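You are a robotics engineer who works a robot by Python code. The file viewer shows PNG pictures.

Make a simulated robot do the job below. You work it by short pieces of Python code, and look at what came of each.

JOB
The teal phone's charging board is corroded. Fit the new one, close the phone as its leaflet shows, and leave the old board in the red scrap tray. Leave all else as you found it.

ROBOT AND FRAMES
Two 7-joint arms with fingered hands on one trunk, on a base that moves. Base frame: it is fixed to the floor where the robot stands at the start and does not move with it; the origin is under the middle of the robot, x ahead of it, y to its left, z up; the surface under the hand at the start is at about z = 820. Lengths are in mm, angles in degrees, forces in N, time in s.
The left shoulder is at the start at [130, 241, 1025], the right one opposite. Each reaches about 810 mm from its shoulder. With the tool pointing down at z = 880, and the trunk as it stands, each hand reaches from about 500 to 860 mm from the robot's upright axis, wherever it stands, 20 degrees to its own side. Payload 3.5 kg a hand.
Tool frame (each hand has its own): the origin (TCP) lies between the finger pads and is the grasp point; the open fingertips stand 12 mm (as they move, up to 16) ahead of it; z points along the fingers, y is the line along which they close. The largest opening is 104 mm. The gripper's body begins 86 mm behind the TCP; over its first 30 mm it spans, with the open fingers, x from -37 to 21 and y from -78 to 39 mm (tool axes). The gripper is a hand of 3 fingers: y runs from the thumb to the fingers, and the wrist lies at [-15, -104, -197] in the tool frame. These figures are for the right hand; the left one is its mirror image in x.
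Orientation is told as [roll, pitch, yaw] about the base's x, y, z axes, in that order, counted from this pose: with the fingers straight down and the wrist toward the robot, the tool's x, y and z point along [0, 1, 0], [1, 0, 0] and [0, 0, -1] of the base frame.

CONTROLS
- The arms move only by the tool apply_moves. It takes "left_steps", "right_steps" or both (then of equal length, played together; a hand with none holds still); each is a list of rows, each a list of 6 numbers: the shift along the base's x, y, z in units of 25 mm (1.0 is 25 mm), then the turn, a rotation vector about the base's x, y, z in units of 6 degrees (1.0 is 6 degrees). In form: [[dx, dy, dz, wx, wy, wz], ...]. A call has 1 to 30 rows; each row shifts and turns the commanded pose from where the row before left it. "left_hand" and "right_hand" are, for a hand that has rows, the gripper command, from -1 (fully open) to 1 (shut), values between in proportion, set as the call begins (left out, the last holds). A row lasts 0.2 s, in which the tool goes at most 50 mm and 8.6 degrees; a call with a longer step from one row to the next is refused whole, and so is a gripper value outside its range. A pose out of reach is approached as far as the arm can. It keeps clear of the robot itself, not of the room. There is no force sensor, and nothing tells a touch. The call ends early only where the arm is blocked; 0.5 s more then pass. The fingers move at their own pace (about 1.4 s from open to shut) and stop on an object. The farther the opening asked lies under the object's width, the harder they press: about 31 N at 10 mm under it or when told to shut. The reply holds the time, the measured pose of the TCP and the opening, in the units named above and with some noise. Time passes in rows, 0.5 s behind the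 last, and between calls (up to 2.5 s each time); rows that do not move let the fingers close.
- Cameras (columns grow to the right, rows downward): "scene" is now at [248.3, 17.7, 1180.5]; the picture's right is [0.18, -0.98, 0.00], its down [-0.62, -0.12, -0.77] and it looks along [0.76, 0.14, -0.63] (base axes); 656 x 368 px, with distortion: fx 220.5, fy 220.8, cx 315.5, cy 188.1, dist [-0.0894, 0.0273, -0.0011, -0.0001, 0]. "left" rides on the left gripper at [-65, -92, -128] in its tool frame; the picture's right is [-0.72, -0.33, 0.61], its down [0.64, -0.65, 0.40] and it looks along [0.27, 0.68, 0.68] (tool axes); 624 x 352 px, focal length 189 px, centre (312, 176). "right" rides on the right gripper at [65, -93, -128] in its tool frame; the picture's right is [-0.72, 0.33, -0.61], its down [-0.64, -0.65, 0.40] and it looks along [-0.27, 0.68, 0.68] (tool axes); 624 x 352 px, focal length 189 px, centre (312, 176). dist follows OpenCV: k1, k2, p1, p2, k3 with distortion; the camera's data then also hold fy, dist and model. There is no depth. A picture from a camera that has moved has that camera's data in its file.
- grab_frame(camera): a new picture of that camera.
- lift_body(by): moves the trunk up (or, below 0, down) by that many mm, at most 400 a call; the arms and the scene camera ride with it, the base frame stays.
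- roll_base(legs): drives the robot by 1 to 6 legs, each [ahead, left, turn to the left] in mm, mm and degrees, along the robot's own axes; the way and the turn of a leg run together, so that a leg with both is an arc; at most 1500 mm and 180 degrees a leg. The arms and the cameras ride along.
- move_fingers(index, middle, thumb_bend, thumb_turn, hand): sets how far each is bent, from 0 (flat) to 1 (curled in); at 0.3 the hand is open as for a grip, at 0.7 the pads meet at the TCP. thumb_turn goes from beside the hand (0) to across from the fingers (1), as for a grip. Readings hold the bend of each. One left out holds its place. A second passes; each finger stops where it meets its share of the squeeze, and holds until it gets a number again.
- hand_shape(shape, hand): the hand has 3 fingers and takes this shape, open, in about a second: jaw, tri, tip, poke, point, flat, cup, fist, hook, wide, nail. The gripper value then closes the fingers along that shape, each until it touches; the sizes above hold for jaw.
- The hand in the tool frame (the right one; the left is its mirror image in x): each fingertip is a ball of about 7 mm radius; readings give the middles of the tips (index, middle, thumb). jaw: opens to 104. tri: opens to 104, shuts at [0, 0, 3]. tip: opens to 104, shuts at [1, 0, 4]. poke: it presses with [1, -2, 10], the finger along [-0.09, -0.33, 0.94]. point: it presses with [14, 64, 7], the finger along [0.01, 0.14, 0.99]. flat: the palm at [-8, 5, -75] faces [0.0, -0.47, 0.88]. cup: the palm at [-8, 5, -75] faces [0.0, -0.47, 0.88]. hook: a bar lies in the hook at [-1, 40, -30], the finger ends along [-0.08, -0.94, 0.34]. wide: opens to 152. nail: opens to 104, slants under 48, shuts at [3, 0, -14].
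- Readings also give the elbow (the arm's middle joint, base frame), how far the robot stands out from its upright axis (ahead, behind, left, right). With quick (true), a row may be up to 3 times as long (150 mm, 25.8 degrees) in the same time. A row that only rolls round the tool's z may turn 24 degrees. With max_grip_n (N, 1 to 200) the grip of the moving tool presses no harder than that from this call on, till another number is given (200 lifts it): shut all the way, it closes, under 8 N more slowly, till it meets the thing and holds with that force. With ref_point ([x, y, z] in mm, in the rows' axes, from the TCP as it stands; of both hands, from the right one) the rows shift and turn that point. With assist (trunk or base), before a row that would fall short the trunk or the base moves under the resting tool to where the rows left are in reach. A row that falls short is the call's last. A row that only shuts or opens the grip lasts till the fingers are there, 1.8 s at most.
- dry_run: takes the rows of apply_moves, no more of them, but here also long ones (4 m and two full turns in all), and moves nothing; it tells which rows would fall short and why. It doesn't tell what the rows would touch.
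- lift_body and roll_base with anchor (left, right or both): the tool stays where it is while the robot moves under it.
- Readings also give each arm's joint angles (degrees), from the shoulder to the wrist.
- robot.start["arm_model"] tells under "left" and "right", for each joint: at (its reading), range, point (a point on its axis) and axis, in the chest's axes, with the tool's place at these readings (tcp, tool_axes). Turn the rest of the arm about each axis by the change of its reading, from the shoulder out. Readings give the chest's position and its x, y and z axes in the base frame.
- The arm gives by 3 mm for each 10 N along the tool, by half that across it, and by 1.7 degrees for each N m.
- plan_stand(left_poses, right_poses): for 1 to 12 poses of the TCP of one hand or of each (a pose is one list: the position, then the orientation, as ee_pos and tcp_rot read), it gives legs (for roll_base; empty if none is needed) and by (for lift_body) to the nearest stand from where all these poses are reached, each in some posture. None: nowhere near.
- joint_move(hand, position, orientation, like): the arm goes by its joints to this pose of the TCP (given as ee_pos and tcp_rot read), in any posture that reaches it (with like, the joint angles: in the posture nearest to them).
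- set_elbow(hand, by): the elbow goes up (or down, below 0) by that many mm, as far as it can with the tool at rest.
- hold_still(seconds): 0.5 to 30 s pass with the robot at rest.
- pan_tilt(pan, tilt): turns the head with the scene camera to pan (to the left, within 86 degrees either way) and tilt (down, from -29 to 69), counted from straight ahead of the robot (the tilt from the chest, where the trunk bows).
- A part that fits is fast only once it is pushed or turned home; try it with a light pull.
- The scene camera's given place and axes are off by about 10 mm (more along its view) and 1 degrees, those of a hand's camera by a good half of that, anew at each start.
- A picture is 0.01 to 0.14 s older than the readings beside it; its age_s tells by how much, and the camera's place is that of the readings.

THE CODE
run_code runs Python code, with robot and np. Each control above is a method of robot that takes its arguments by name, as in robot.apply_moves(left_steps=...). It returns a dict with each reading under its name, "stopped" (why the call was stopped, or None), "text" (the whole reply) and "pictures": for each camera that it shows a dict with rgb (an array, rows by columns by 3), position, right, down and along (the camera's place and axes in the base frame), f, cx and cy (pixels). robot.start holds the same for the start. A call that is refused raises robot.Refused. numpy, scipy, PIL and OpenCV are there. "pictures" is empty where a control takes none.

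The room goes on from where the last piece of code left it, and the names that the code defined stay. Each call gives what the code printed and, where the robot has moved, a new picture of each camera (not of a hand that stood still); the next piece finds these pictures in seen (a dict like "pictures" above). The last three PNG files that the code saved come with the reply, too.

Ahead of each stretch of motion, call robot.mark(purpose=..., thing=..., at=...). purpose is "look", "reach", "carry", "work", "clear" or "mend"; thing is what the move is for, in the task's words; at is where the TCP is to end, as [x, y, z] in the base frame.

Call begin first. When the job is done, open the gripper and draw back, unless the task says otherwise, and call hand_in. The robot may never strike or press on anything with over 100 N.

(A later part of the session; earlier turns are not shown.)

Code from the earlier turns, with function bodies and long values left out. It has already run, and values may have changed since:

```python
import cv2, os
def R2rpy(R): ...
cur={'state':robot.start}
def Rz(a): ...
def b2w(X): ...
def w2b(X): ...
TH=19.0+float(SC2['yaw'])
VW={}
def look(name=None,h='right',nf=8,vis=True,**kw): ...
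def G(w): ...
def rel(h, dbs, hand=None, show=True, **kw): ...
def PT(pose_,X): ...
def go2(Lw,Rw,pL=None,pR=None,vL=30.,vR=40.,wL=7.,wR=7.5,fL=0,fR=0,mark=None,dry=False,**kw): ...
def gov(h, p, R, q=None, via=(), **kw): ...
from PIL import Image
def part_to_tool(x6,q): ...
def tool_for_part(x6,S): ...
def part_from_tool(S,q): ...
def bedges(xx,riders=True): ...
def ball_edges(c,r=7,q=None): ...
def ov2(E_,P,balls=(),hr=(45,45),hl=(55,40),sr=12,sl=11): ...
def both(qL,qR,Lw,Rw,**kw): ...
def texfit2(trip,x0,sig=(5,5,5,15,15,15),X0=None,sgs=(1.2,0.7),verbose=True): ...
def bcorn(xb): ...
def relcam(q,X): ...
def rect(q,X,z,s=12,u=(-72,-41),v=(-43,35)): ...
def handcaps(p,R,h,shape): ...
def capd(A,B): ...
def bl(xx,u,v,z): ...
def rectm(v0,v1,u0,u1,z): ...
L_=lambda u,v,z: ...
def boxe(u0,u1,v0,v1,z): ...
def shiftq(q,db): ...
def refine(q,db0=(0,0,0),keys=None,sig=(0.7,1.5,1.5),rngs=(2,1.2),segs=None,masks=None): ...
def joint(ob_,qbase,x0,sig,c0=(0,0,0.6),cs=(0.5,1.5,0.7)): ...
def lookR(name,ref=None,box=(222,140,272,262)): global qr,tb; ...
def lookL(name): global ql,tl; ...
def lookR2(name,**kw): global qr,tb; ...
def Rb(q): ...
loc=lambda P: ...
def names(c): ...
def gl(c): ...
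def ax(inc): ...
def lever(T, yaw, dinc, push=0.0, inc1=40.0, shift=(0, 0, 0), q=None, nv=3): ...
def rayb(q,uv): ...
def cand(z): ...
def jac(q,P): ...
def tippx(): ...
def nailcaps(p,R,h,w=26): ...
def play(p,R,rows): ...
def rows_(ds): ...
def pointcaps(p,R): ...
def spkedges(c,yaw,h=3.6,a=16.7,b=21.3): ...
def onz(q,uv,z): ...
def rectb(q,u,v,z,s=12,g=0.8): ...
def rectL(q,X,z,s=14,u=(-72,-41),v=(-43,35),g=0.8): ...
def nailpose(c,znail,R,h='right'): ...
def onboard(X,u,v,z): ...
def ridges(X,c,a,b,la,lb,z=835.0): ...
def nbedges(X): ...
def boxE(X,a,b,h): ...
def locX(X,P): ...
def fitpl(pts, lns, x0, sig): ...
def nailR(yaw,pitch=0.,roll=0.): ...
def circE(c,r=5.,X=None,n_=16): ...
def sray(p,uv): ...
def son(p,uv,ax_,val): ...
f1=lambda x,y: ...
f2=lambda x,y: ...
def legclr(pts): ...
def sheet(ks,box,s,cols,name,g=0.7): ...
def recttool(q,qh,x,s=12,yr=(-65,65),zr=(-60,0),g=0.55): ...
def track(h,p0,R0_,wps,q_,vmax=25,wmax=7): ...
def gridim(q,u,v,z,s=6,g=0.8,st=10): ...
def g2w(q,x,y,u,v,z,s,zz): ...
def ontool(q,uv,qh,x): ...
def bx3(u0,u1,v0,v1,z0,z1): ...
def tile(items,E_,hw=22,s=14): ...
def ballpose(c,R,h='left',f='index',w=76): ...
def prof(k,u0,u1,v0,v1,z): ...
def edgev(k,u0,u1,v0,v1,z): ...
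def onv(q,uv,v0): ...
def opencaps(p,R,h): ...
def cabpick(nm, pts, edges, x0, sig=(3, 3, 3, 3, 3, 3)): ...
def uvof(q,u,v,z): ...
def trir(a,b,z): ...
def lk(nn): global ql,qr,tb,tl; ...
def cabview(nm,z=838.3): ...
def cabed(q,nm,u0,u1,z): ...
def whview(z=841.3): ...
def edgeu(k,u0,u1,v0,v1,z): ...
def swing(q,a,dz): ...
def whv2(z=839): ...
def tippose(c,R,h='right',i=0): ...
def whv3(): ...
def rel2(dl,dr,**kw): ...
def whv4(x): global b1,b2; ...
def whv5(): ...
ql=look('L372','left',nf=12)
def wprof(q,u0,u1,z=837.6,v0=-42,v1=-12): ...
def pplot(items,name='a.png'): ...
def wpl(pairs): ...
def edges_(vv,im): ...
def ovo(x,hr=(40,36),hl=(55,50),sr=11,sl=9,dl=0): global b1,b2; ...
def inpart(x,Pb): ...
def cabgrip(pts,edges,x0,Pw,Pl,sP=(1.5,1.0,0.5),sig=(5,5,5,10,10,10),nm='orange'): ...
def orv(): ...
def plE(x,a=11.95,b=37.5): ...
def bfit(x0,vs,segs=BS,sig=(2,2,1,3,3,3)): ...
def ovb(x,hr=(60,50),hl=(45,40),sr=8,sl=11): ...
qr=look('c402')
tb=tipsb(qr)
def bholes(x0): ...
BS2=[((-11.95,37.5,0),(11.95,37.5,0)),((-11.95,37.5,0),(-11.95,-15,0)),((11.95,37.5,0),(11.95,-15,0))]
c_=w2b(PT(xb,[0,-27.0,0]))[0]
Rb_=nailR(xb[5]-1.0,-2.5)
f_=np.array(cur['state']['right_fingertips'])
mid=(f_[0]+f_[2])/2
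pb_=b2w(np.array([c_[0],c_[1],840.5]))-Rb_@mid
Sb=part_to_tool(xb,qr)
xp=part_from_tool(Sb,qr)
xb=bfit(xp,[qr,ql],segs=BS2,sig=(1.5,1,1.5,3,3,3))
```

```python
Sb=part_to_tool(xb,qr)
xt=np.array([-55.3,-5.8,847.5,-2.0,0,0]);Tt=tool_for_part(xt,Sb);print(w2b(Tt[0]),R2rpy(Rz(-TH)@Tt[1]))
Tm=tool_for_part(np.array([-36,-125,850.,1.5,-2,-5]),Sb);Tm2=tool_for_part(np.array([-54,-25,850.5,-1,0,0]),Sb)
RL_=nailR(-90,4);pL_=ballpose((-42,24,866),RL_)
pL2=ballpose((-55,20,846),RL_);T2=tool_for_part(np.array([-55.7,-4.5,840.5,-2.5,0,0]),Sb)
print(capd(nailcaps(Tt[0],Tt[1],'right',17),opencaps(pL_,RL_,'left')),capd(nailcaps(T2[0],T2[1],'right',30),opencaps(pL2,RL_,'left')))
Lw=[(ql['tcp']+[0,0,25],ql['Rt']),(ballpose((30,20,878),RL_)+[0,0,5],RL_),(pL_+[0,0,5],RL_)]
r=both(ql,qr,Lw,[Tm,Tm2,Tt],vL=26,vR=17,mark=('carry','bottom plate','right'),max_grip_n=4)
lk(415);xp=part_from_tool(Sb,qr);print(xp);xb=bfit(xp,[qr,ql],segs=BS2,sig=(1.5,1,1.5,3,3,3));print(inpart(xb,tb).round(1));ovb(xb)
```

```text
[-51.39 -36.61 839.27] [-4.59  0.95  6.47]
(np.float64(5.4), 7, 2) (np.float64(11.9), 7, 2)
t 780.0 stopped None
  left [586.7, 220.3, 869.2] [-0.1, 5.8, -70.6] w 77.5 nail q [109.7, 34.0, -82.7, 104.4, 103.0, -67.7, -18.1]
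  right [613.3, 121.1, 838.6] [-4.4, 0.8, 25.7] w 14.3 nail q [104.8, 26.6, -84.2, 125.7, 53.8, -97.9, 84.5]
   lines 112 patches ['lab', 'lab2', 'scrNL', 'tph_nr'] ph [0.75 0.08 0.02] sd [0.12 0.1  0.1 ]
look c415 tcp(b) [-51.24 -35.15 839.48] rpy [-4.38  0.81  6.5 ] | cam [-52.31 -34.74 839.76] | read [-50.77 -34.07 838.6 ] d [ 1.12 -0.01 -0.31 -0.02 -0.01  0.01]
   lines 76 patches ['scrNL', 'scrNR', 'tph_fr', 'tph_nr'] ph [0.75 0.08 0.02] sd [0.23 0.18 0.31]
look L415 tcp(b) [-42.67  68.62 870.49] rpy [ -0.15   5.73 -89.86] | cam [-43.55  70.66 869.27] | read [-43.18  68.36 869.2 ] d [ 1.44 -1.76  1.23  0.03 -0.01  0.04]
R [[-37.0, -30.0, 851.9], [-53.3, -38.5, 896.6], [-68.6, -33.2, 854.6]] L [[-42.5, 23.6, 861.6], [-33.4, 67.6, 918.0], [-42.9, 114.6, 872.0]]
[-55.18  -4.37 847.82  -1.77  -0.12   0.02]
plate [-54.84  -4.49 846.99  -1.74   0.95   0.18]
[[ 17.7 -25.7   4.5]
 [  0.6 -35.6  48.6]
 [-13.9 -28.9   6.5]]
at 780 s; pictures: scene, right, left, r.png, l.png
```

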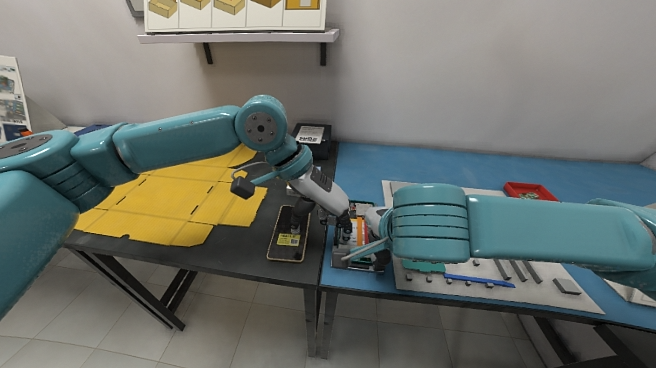

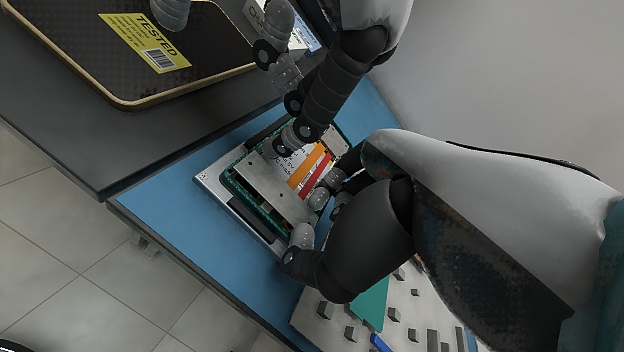

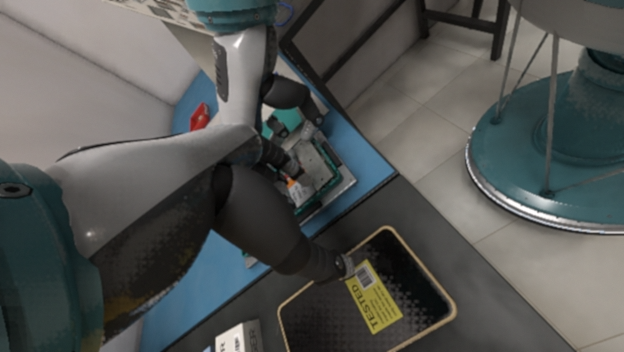

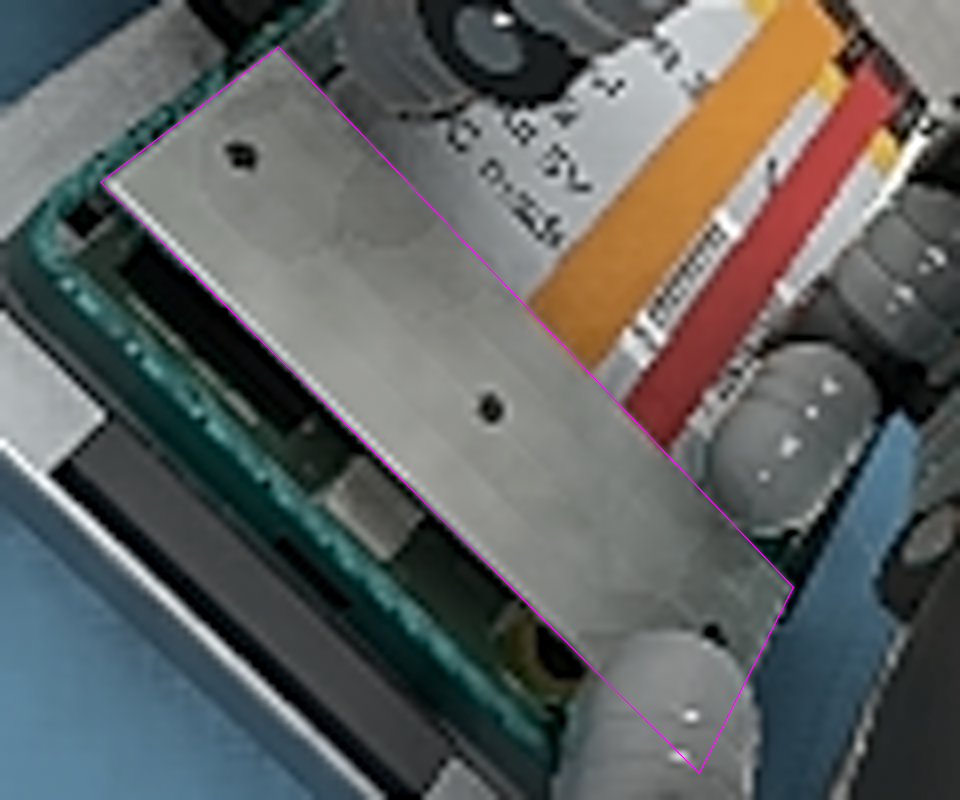

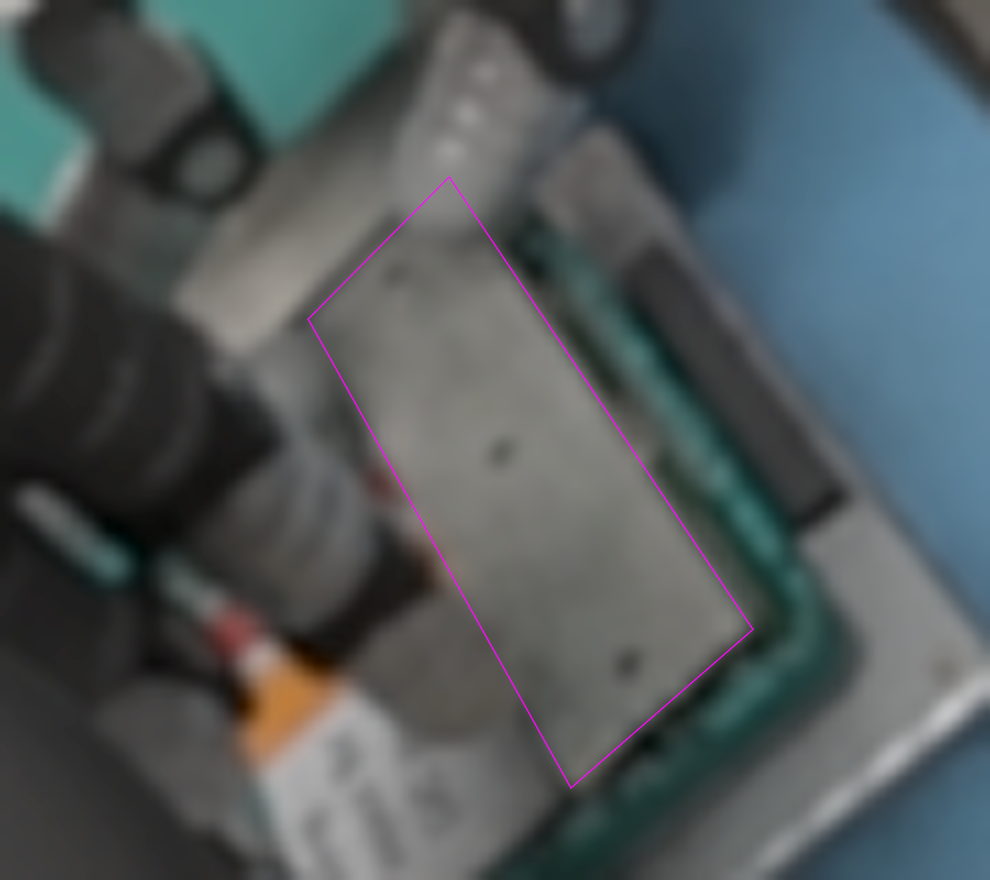

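```python
import inspect
lk(416)
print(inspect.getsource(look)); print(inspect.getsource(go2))
xb=bfit(xb,[qr,ql],segs=BS2);ovb(xb)
Image.fromarray(cur['pics']['scene']['rgb'] if 'pics' in cur else robot.grab_frame(camera='scene')['pictures']['scene']['rgb']).save('s.png')
```

```text
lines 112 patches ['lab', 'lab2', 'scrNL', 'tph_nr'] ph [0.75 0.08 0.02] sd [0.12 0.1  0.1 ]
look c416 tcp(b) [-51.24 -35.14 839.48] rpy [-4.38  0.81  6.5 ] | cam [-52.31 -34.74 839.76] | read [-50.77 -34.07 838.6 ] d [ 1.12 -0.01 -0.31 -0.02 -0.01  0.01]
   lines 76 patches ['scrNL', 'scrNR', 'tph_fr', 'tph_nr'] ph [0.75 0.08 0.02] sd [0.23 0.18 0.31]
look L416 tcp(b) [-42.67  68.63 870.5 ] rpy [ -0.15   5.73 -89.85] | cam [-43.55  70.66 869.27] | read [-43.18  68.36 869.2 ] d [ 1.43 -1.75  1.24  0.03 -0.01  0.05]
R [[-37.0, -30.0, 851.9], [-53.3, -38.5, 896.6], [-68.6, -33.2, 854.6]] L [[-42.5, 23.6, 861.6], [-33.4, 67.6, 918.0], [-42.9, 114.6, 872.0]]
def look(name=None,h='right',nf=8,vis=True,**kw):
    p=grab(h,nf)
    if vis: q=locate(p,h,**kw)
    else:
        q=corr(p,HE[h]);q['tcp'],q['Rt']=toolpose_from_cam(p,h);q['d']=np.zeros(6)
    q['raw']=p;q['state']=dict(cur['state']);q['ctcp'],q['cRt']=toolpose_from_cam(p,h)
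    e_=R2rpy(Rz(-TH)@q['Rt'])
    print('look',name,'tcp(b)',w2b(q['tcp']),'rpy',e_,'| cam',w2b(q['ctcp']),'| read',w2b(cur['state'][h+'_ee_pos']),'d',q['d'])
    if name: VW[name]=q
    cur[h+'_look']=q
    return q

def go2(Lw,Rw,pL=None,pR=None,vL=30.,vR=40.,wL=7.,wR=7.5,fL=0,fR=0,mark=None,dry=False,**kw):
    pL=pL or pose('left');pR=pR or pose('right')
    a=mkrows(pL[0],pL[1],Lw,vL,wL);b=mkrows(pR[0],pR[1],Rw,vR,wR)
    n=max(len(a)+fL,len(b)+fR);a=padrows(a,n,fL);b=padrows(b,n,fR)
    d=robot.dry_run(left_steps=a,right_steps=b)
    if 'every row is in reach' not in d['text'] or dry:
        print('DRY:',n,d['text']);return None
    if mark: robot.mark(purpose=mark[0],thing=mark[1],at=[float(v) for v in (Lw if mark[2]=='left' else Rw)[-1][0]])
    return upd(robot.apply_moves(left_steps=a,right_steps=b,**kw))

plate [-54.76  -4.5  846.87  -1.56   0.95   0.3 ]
at 780 s; pictures: r.png, l.png, s.png
```

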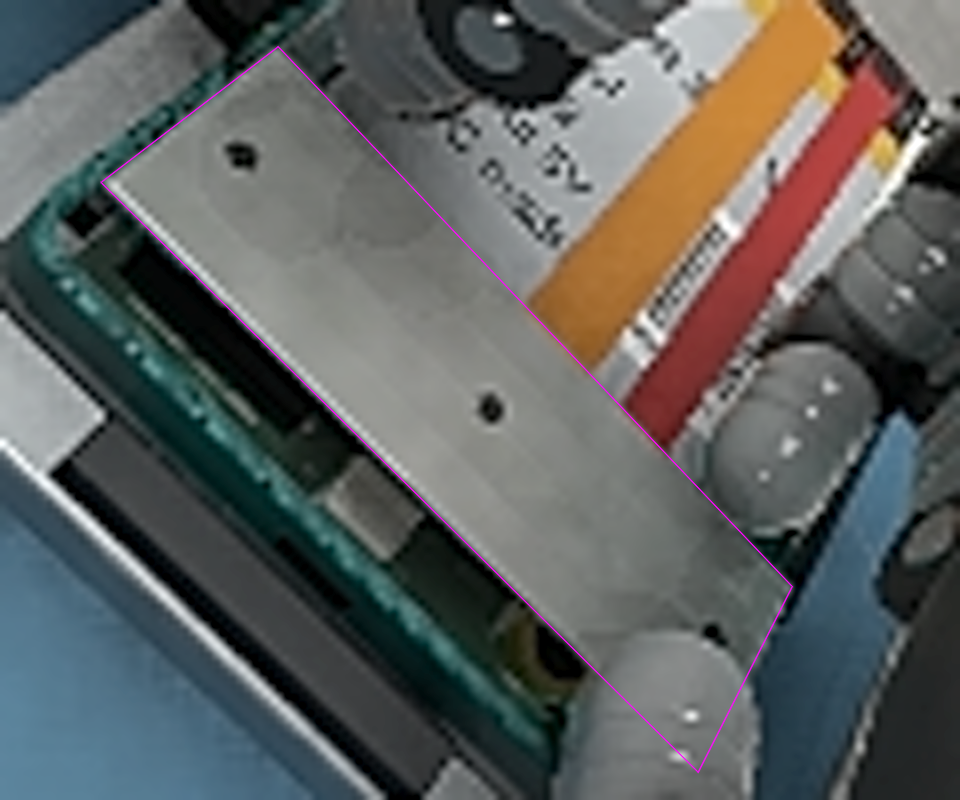

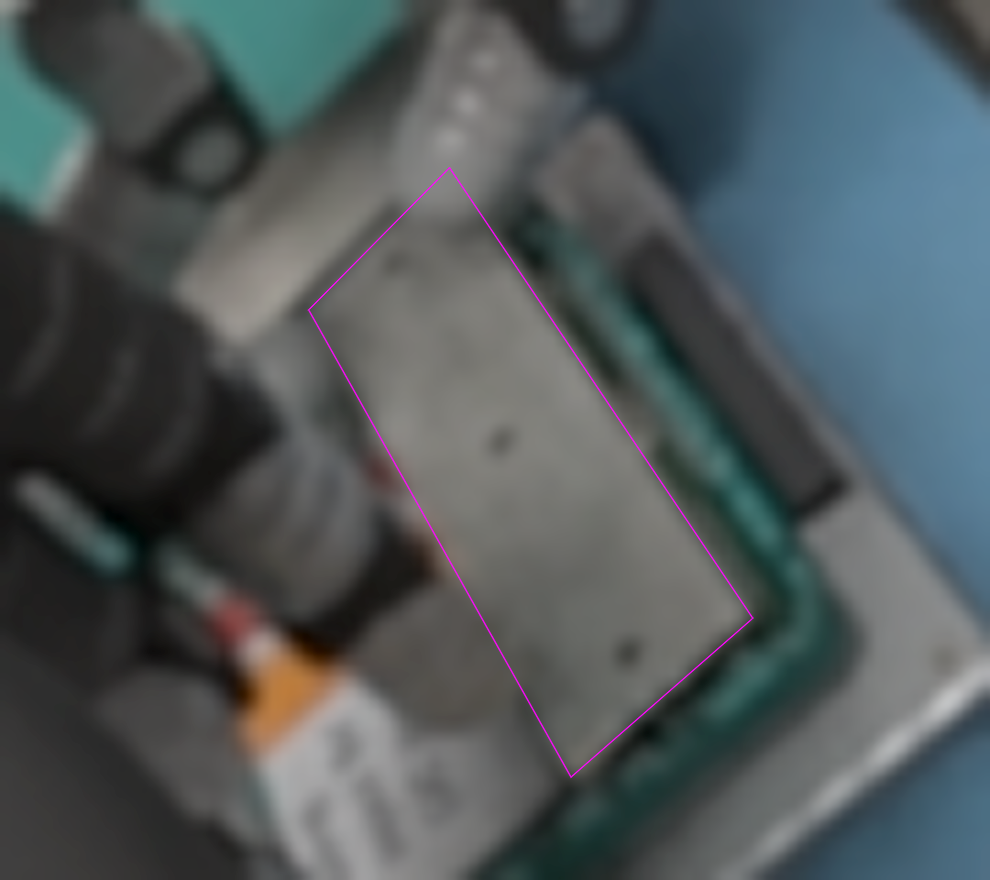

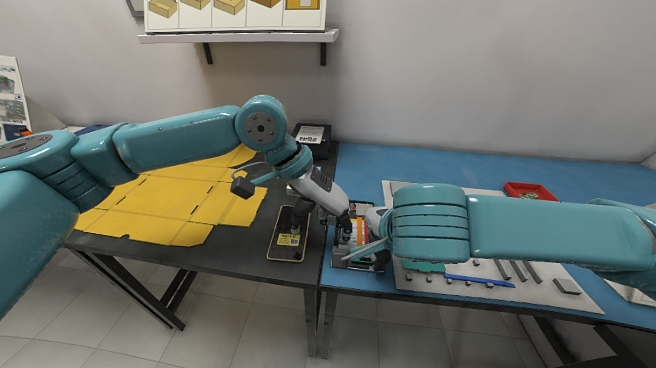

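```python
im=gridim(qr,(-85,-25),(-50,50),840.8,s=10,g=0.7,st=10)
# nominal rim lines
def drawl(im,u,v,s,pts,c=(255,0,255)):
    P=[(int((v[1]-p[1])*s),int((u[1]-p[0])*s)) for p in pts]
    for a,b in zip(P[:-1],P[1:]): cv2.line(im,a,b,c,1)
ph=(0.85,-0.2)
drawl(im,(-85,-25),(-50,50),10,[(-25,33.7+ph[1]),(-71+ph[0],33.7+ph[1]),(-71+ph[0],-41.7+ph[1]),(-25,-41.7+ph[1])])
drawl(im,(-85,-25),(-50,50),10,[(-25,35.9+ph[1]),(-73.2+ph[0],35.9+ph[1]),(-73.2+ph[0],-43.9+ph[1]),(-25,-43.9+ph[1])])
Image.fromarray(im).save('r.png')
im=gridim(ql,(-85,-25),(-50,50),840.8,s=10,g=0.7,st=10)
drawl(im,(-85,-25),(-50,50),10,[(-25,33.7+ph[1]),(-71+ph[0],33.7+ph[1]),(-71+ph[0],-41.7+ph[1]),(-25,-41.7+ph[1])])
drawl(im,(-85,-25),(-50,50),10,[(-25,35.9+ph[1]),(-73.2+ph[0],35.9+ph[1]),(-73.2+ph[0],-43.9+ph[1]),(-25,-43.9+ph[1])])
Image.fromarray(im).save('l.png')
```

```text
at 780 s; pictures: r.png, l.png
```

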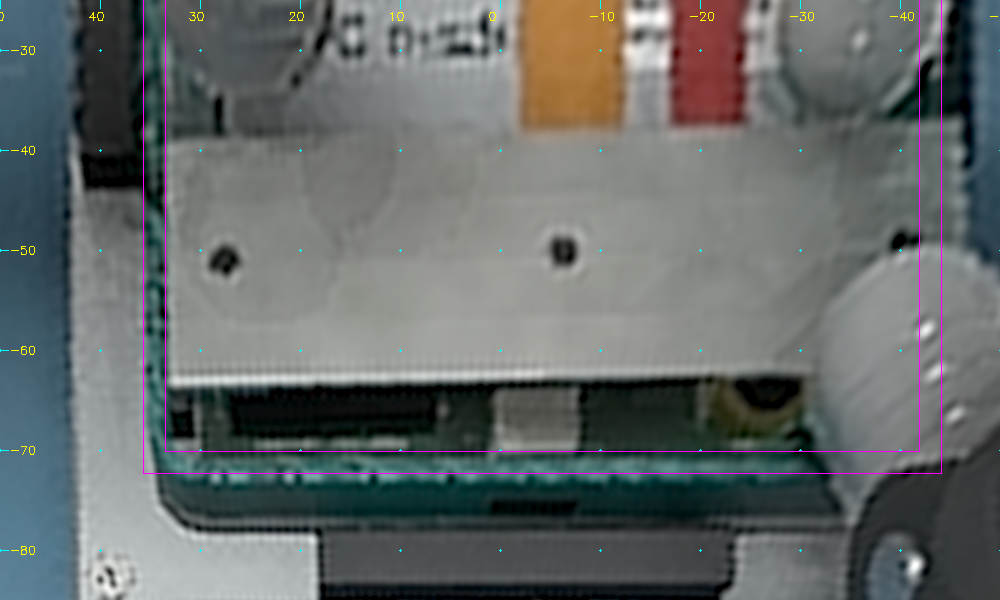

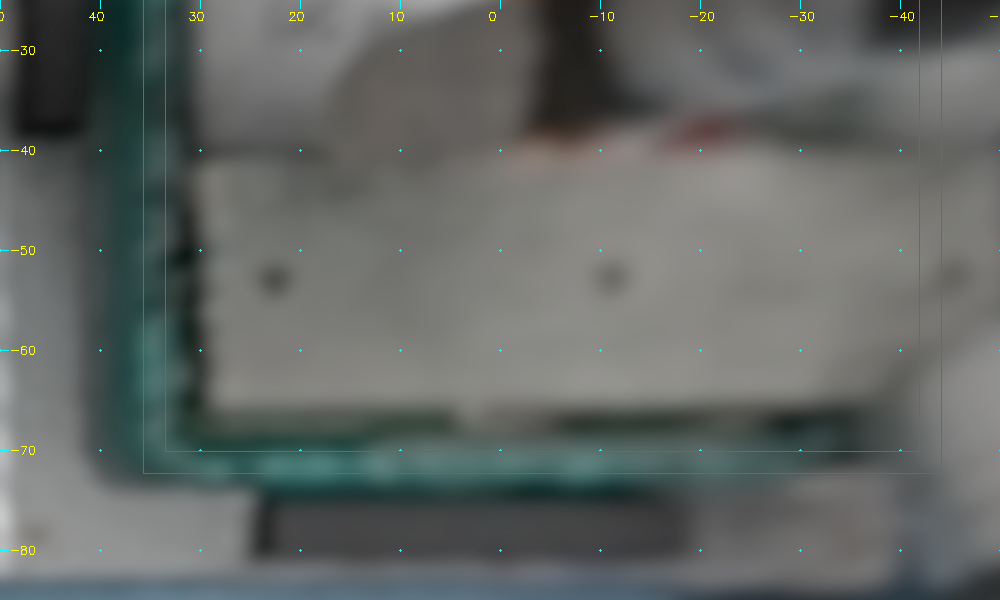

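```python
Sb=part_to_tool(xb,qr)
xt=np.array([-56.0,-5.5,842.8,-3.0,0.9,0.0])
p,R=tool_for_part(xt,Sb)
print(w2b(p),R2rpy(Rz(-TH)@R), 'tips',w2b(p+np.array(cur['state']['right_fingertips'])@R.T).round(1))
print(capd(nailcaps(p,R,'right',14.3),opencaps(ql['tcp'],ql['Rt'],'left')))
gov('right',p,R,qr,vmax=2.5,wmax=1.0,mark=('carry','metal bottom plate'))
lk(417)
xb=bfit(part_from_tool(Sb,qr),[qr,ql],segs=BS2);ovb(xb)
```

```text
[-52.62 -36.34 836.19] [-5.81  0.92  6.2 ] tips [[-38.3 -31.  848.5]
 [-54.7 -38.3 893.4]
 [-69.9 -34.  851.2]]
(np.float64(4.4), 7, 2)
t 780.9 [-52.75 -37.29 835.4 ] [-6.0, 1.2, 25.2] w 14.3 [[2.5, 14.6, -12.9], [-7.5, -3.2, -56.7], [2.7, -17.2, -15.1]] [0.73, 0.99, 0.5, 1.0]
   lines 115 patches ['lab', 'scrNL', 'tph_nr'] ph [0.75 0.08 0.02] sd [0.12 0.1  0.1 ]
look c417 tcp(b) [-53.29 -37.84 836.33] rpy [-5.91  1.28  5.95] | cam [-54.98 -37.26 836.01] | read [-52.75 -37.29 835.4 ] d [ 1.82  0.03  0.34  0.01  0.01 -0.03]
   lines 75 patches ['scrNL', 'scrNR', 'tph_fr', 'tph_nr'] ph [0.75 0.08 0.02] sd [0.23 0.16 0.3 ]
look L417 tcp(b) [-42.72  68.36 870.68] rpy [ -0.2    5.75 -89.88] | cam [-43.61  70.37 869.4 ] | read [-43.24  68.17 869.2 ] d [ 1.42 -1.8   1.31  0.04 -0.01  0.07]
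R [[-38.9, -32.5, 848.6], [-55.0, -39.6, 893.6], [-70.5, -35.4, 851.4]] L [[-42.5, 23.3, 861.7], [-33.5, 67.3, 918.2], [-42.9, 114.3, 872.2]]
plate [-56.43  -6.96 842.78  -2.03   1.4    0.28]
at 781 s; pictures: scene, right, r.png, l.png
```

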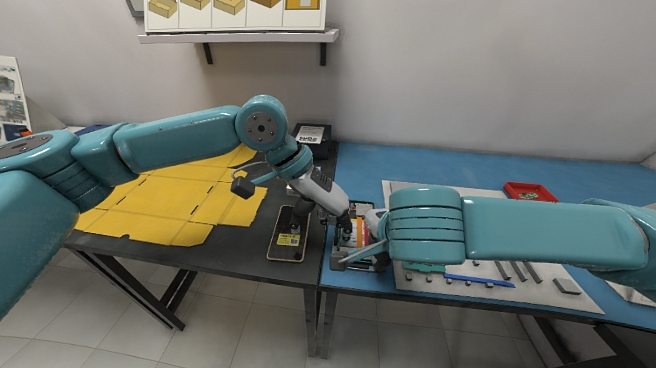

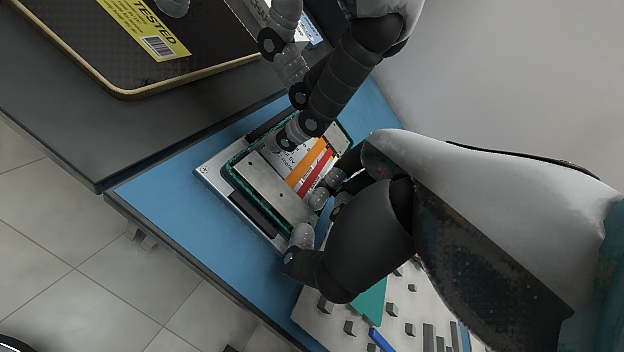

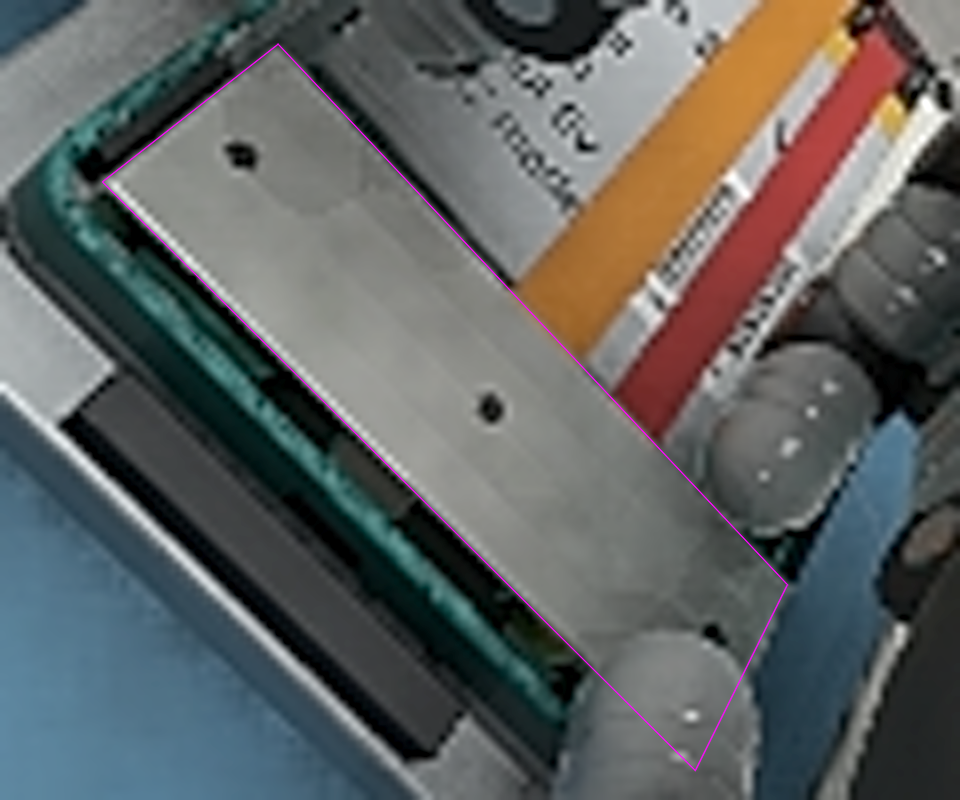

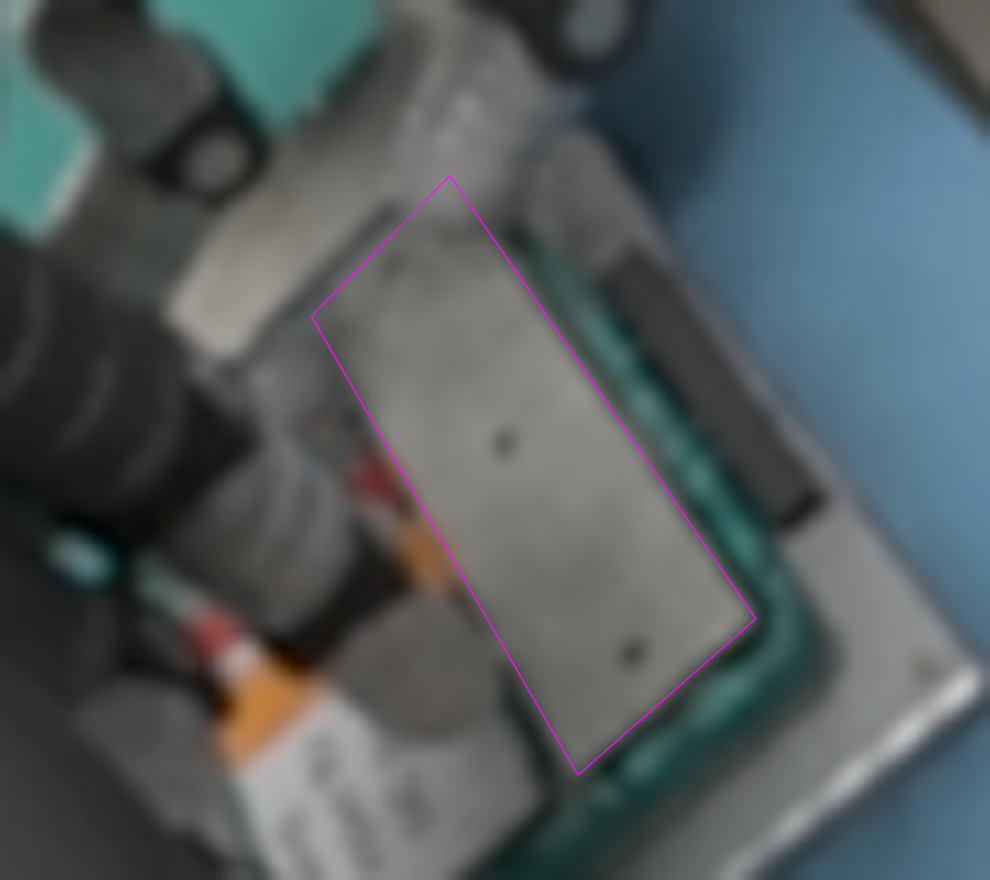

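```python
robot.mark(purpose='carry',thing='metal bottom plate',at=[float(x) for x in qr['tcp']+Rz(TH)@np.array([0.4,2.7,-1.6])])
rel('right',[(0.2,0.4,-1.1),(0.1,0.8,-0.5),(0.1,1.0,0),(0,0.5,0)])
lk(418)
print(part_from_tool(Sb,qr).round(2))
xb=bfit(part_from_tool(Sb,qr),[qr,ql],segs=BS2);ovb(xb)
```

```text
t 781.9 stop None [-51.12 -33.84 833.1 ] [-6.0, 1.3, 25.1] w 14.3 [[2.5, 14.6, -12.9], [-7.5, -3.2, -56.7], [2.7, -17.2, -15.1]]
   lines 112 patches ['lab', 'scrNL', 'tph_nr'] ph [0.75 0.08 0.02] sd [0.12 0.1  0.1 ]
look c418 tcp(b) [-51.46 -34.9  834.23] rpy [-5.91  1.35  5.9 ] | cam [-52.31 -33.79 834.54] | read [-51.12 -33.84 833.1 ] d [ 1.15 -0.72 -0.34 -0.06  0.    0.05]
   lines 78 patches ['scrNL', 'tph_fr', 'tph_nr'] ph [0.75 0.08 0.02] sd [0.23 0.16 0.28]
look L418 tcp(b) [-42.7   68.53 870.72] rpy [ -0.21   5.74 -89.87] | cam [-43.57  70.47 869.3 ] | read [-43.08  68.32 869.1 ] d [ 1.41 -1.71  1.45  0.03  0.    0.07]
R [[-37.0, -29.6, 846.5], [-53.1, -36.7, 891.5], [-68.7, -32.4, 849.4]] L [[-42.5, 23.5, 861.8], [-33.4, 67.5, 918.2], [-42.9, 114.5, 872.2]]
[-54.63  -4.03 840.79  -3.15   1.32  -0.3 ]
plate [-54.62  -4.11 840.76  -2.61   1.28  -0.15]
at 782 s; pictures: scene, right, r.png, l.png
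```

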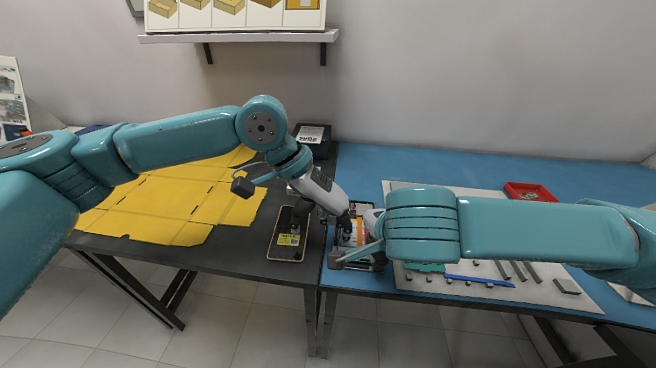

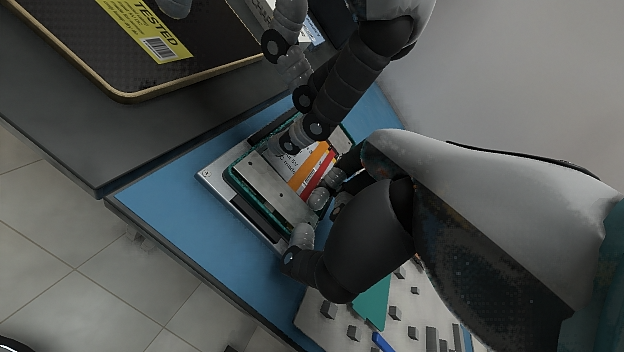

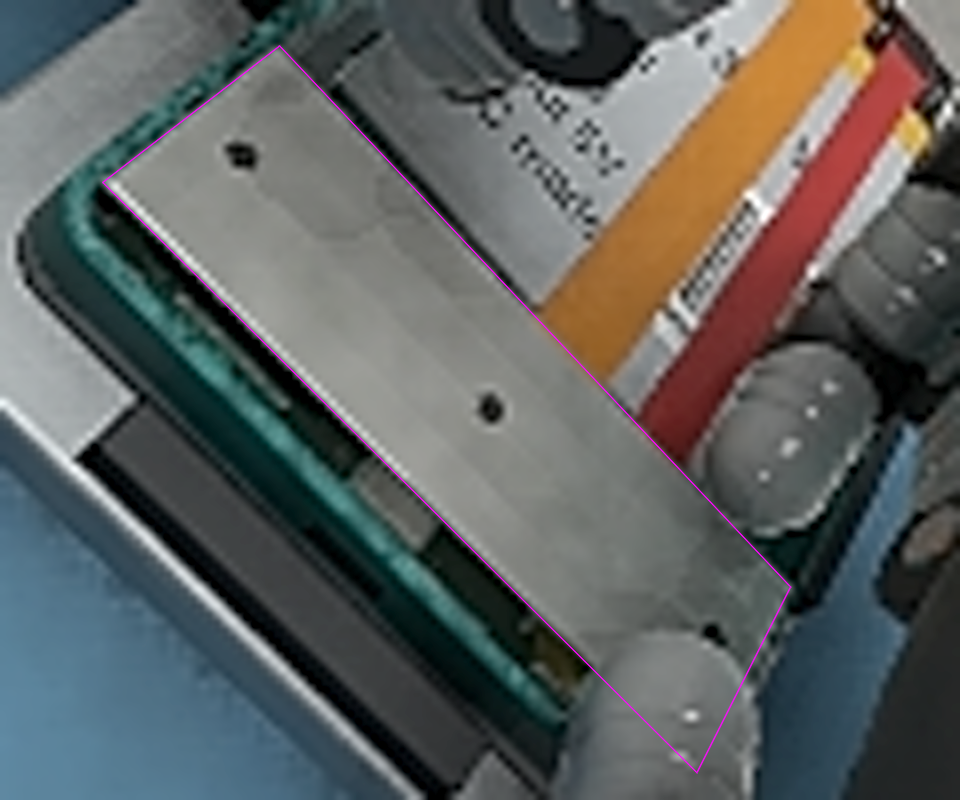

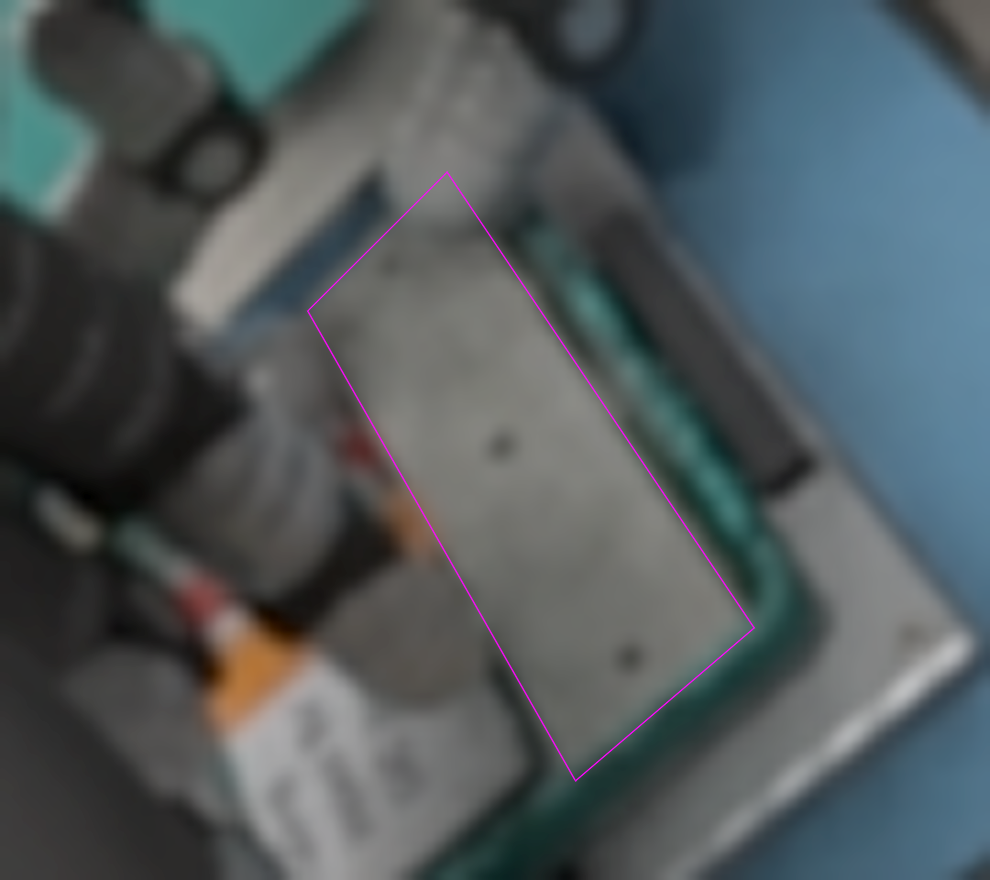

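```python
robot.mark(purpose='carry',thing='metal bottom plate',at=[float(x) for x in qr['tcp']+Rz(TH)@np.array([-1.2,0,-0.8])])
rel('right',[(-0.7,0,-0.2,0.3,0,0),(-0.4,0,-0.5,0.4,0,0)])
lk(419)
print(part_from_tool(Sb,qr).round(2))
xb=bfit(part_from_tool(Sb,qr),[qr,ql],segs=BS2);ovb(xb)
RL_=nailR(-90,5.7)
for c in [(-55,22,852),(-55,20,846),(-55,17,846),(-55,14,846)]:
    print(c,capd(nailcaps(qr['tcp'],qr['Rt'],'right',14.3),opencaps(ballpose(c,RL_),RL_,'left')),capd(nailcaps(qr['tcp'],qr['Rt'],'right',30),opencaps(ballpose(c,RL_),RL_,'left')),capd(nailcaps(qr['tcp']+[0,0,12],qr['Rt'],'right',30),opencaps(ballpose(c,RL_),RL_,'left')))
```

```text
t 782.5 stop None [-52.02 -35.53 833.7 ] [-5.5, 1.3, 25.3] w 14.3 [[2.5, 14.6, -12.9], [-7.5, -3.2, -56.7], [2.7, -17.2, -15.1]]
   lines 112 patches ['lab', 'scrNL', 'tph_nr'] ph [0.75 0.08 0.02] sd [0.13 0.1  0.1 ]
look c419 tcp(b) [-53.05 -34.69 834.2 ] rpy [-5.41  1.26  6.04] | cam [-53.07 -34.09 834.57] | read [-52.02 -35.53 833.7 ] d [ 0.3  -0.39 -0.34 -0.01  0.02 -0.08]
   lines 78 patches ['scrNL', 'tph_fr', 'tph_nr'] ph [0.75 0.08 0.02] sd [0.23 0.17 0.3 ]
look L419 tcp(b) [-42.7   68.52 870.76] rpy [ -0.21   5.75 -89.87] | cam [-43.57  70.47 869.3 ] | read [-43.11  68.23 869.1 ] d [ 1.41 -1.75  1.49  0.04  0.    0.07]
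R [[-38.6, -29.4, 846.5], [-54.8, -37.0, 891.4], [-70.3, -32.4, 849.4]] L [[-42.5, 23.5, 861.8], [-33.4, 67.5, 918.3], [-42.9, 114.5, 872.3]]
[-56.29  -3.89 841.03  -2.64   1.29  -0.16]
plate [-56.06  -3.98 840.76  -2.39   0.76  -0.17]
(-55, 22, 852) (np.float64(8.8), 7, 2) (np.float64(8.8), 7, 2) (np.float64(15.8), 7, 2)
(-55, 20, 846) (np.float64(10.8), 7, 2) (np.float64(10.8), 7, 2) (np.float64(13.3), 5, 2)
(-55, 17, 846) (np.float64(8.5), 7, 2) (np.float64(8.5), 7, 2) (np.float64(11.2), 5, 1)
(-55, 14, 846) (np.float64(6.2), 7, 2) (np.float64(6.2), 7, 2) (np.float64(9.1), 5, 1)
at 783 s; pictures: scene, r.png, l.png
```

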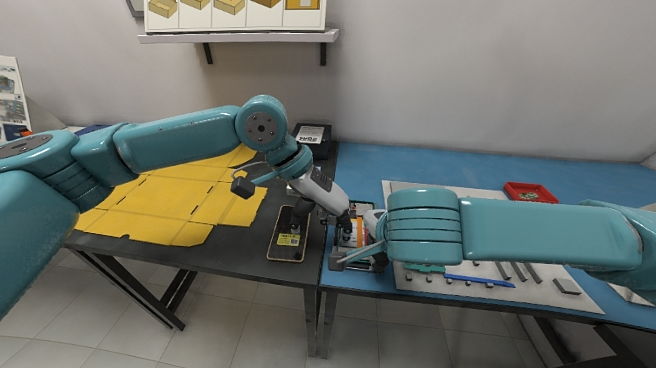

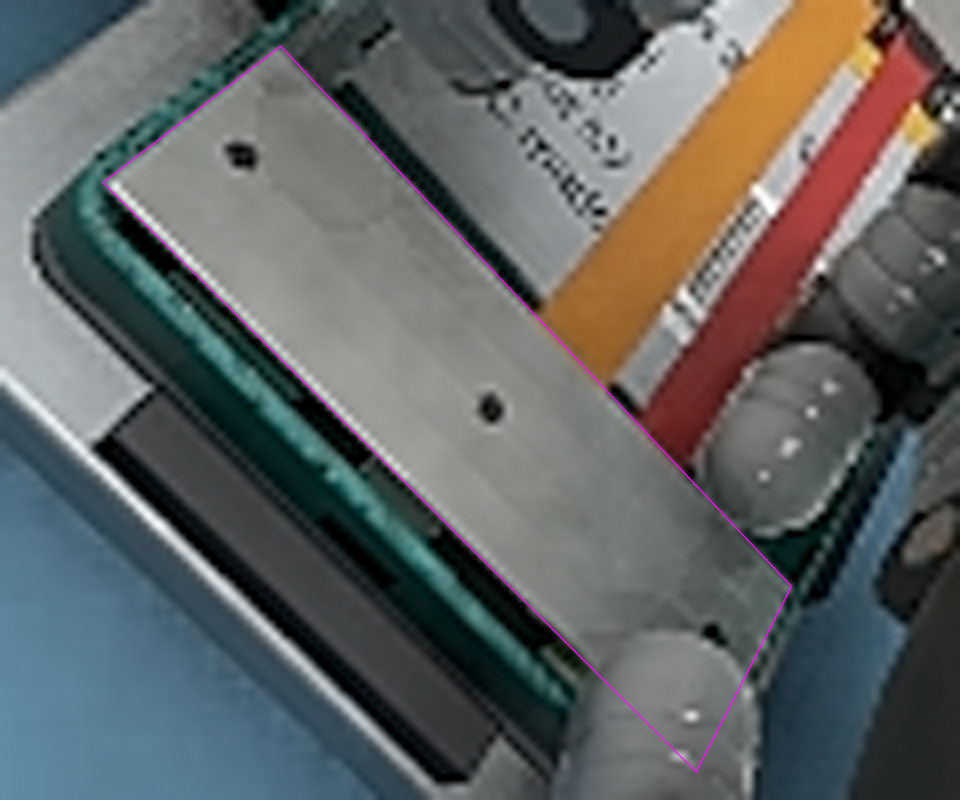

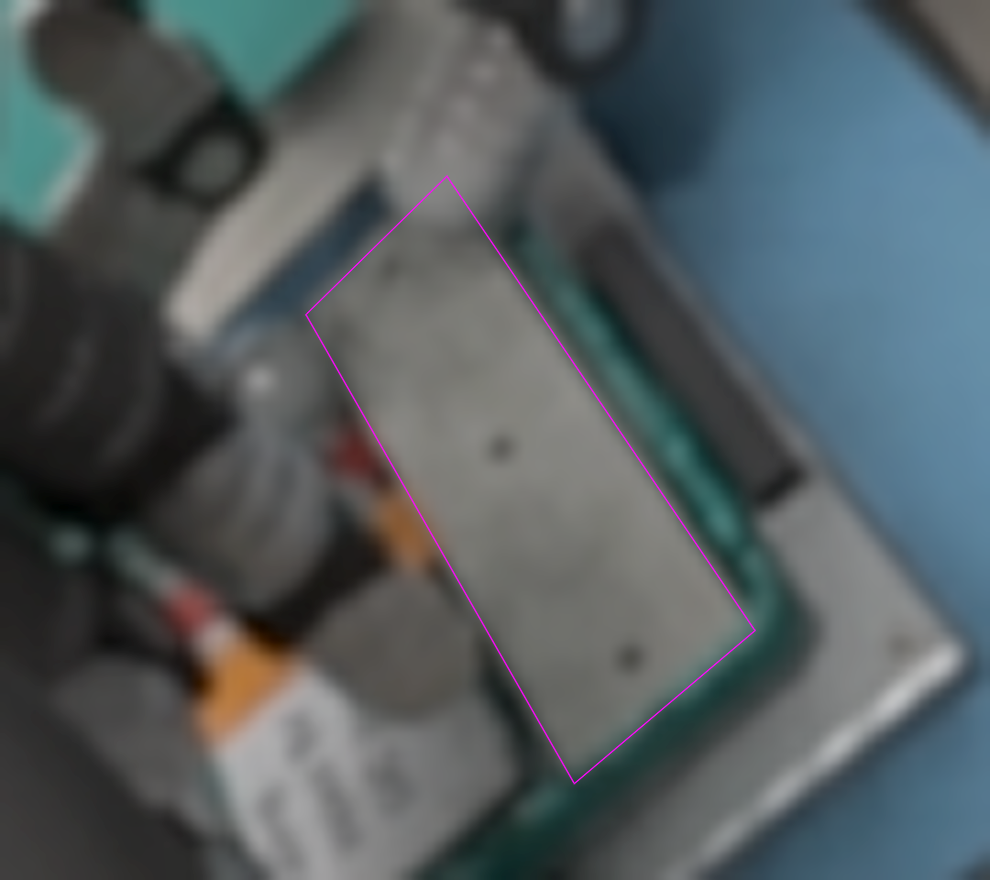

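```python
RL_=nailR(-90,5.7)
both(ql,qr,[(ballpose((-54,22.5,853),RL_),RL_),(ballpose((-55.5,22,849),RL_),RL_),(ballpose((-55.5,22,845.6),RL_),RL_)],[(qr['tcp']+[0,0,-0.9],qr['Rt'])],vL=4.5,vR=1,mark=('work','metal bottom plate','left'))
lk(420)
print(part_from_tool(Sb,qr).round(2))
xb=bfit(part_from_tool(Sb,qr),[qr,ql],segs=BS2);ovb(xb)
```

```text
t 784.3 stopped None
  left [575.8, 213.1, 853.6] [-0.2, 5.1, -70.7] w 76.4 nail q [107.9, 34.5, -83.5, 107.7, 100.4, -65.4, -15.8]
  right [611.7, 118.9, 831.4] [-5.4, 1.2, 25.3] w 14.3 nail q [104.3, 25.6, -85.0, 125.2, 53.2, -98.7, 85.0]
   lines 115 patches ['lab', 'scrNL', 'tph_nr'] ph [0.75 0.08 0.02] sd [0.13 0.1  0.1 ]
look c420 tcp(b) [-52.52 -34.75 833.1 ] rpy [-5.4   1.25  5.91] | cam [-52.42 -34.93 833.03] | read [-53.01 -35.61 831.4 ] d [-0.23 -0.06  0.05 -0.02  0.    0.14]
   lines 74 patches ['scrNL', 'tph_fr', 'tph_nr'] ph [0.75 0.08 0.02] sd [0.21 0.18 0.29]
look L420 tcp(b) [-55.74  63.94 855.87] rpy [ -0.18   5.18 -89.96] | cam [-55.13  64.48 855.  ] | read [-55.84  65.15 853.6 ] d [-0.43 -0.78  0.89  0.01  0.    0.04]
R [[-38.1, -29.5, 845.4], [-54.2, -37.1, 890.3], [-69.6, -32.8, 847.6]] L [[-55.6, 21.8, 847.8], [-46.5, 63.4, 903.4], [-55.9, 109.9, 856.9]]
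[-55.69  -3.94 839.93  -2.63   1.28  -0.3 ]
plate [-55.87  -4.04 840.05  -0.16  -0.6    0.73]
at 784 s; pictures: scene, left, r.png, l.png
```

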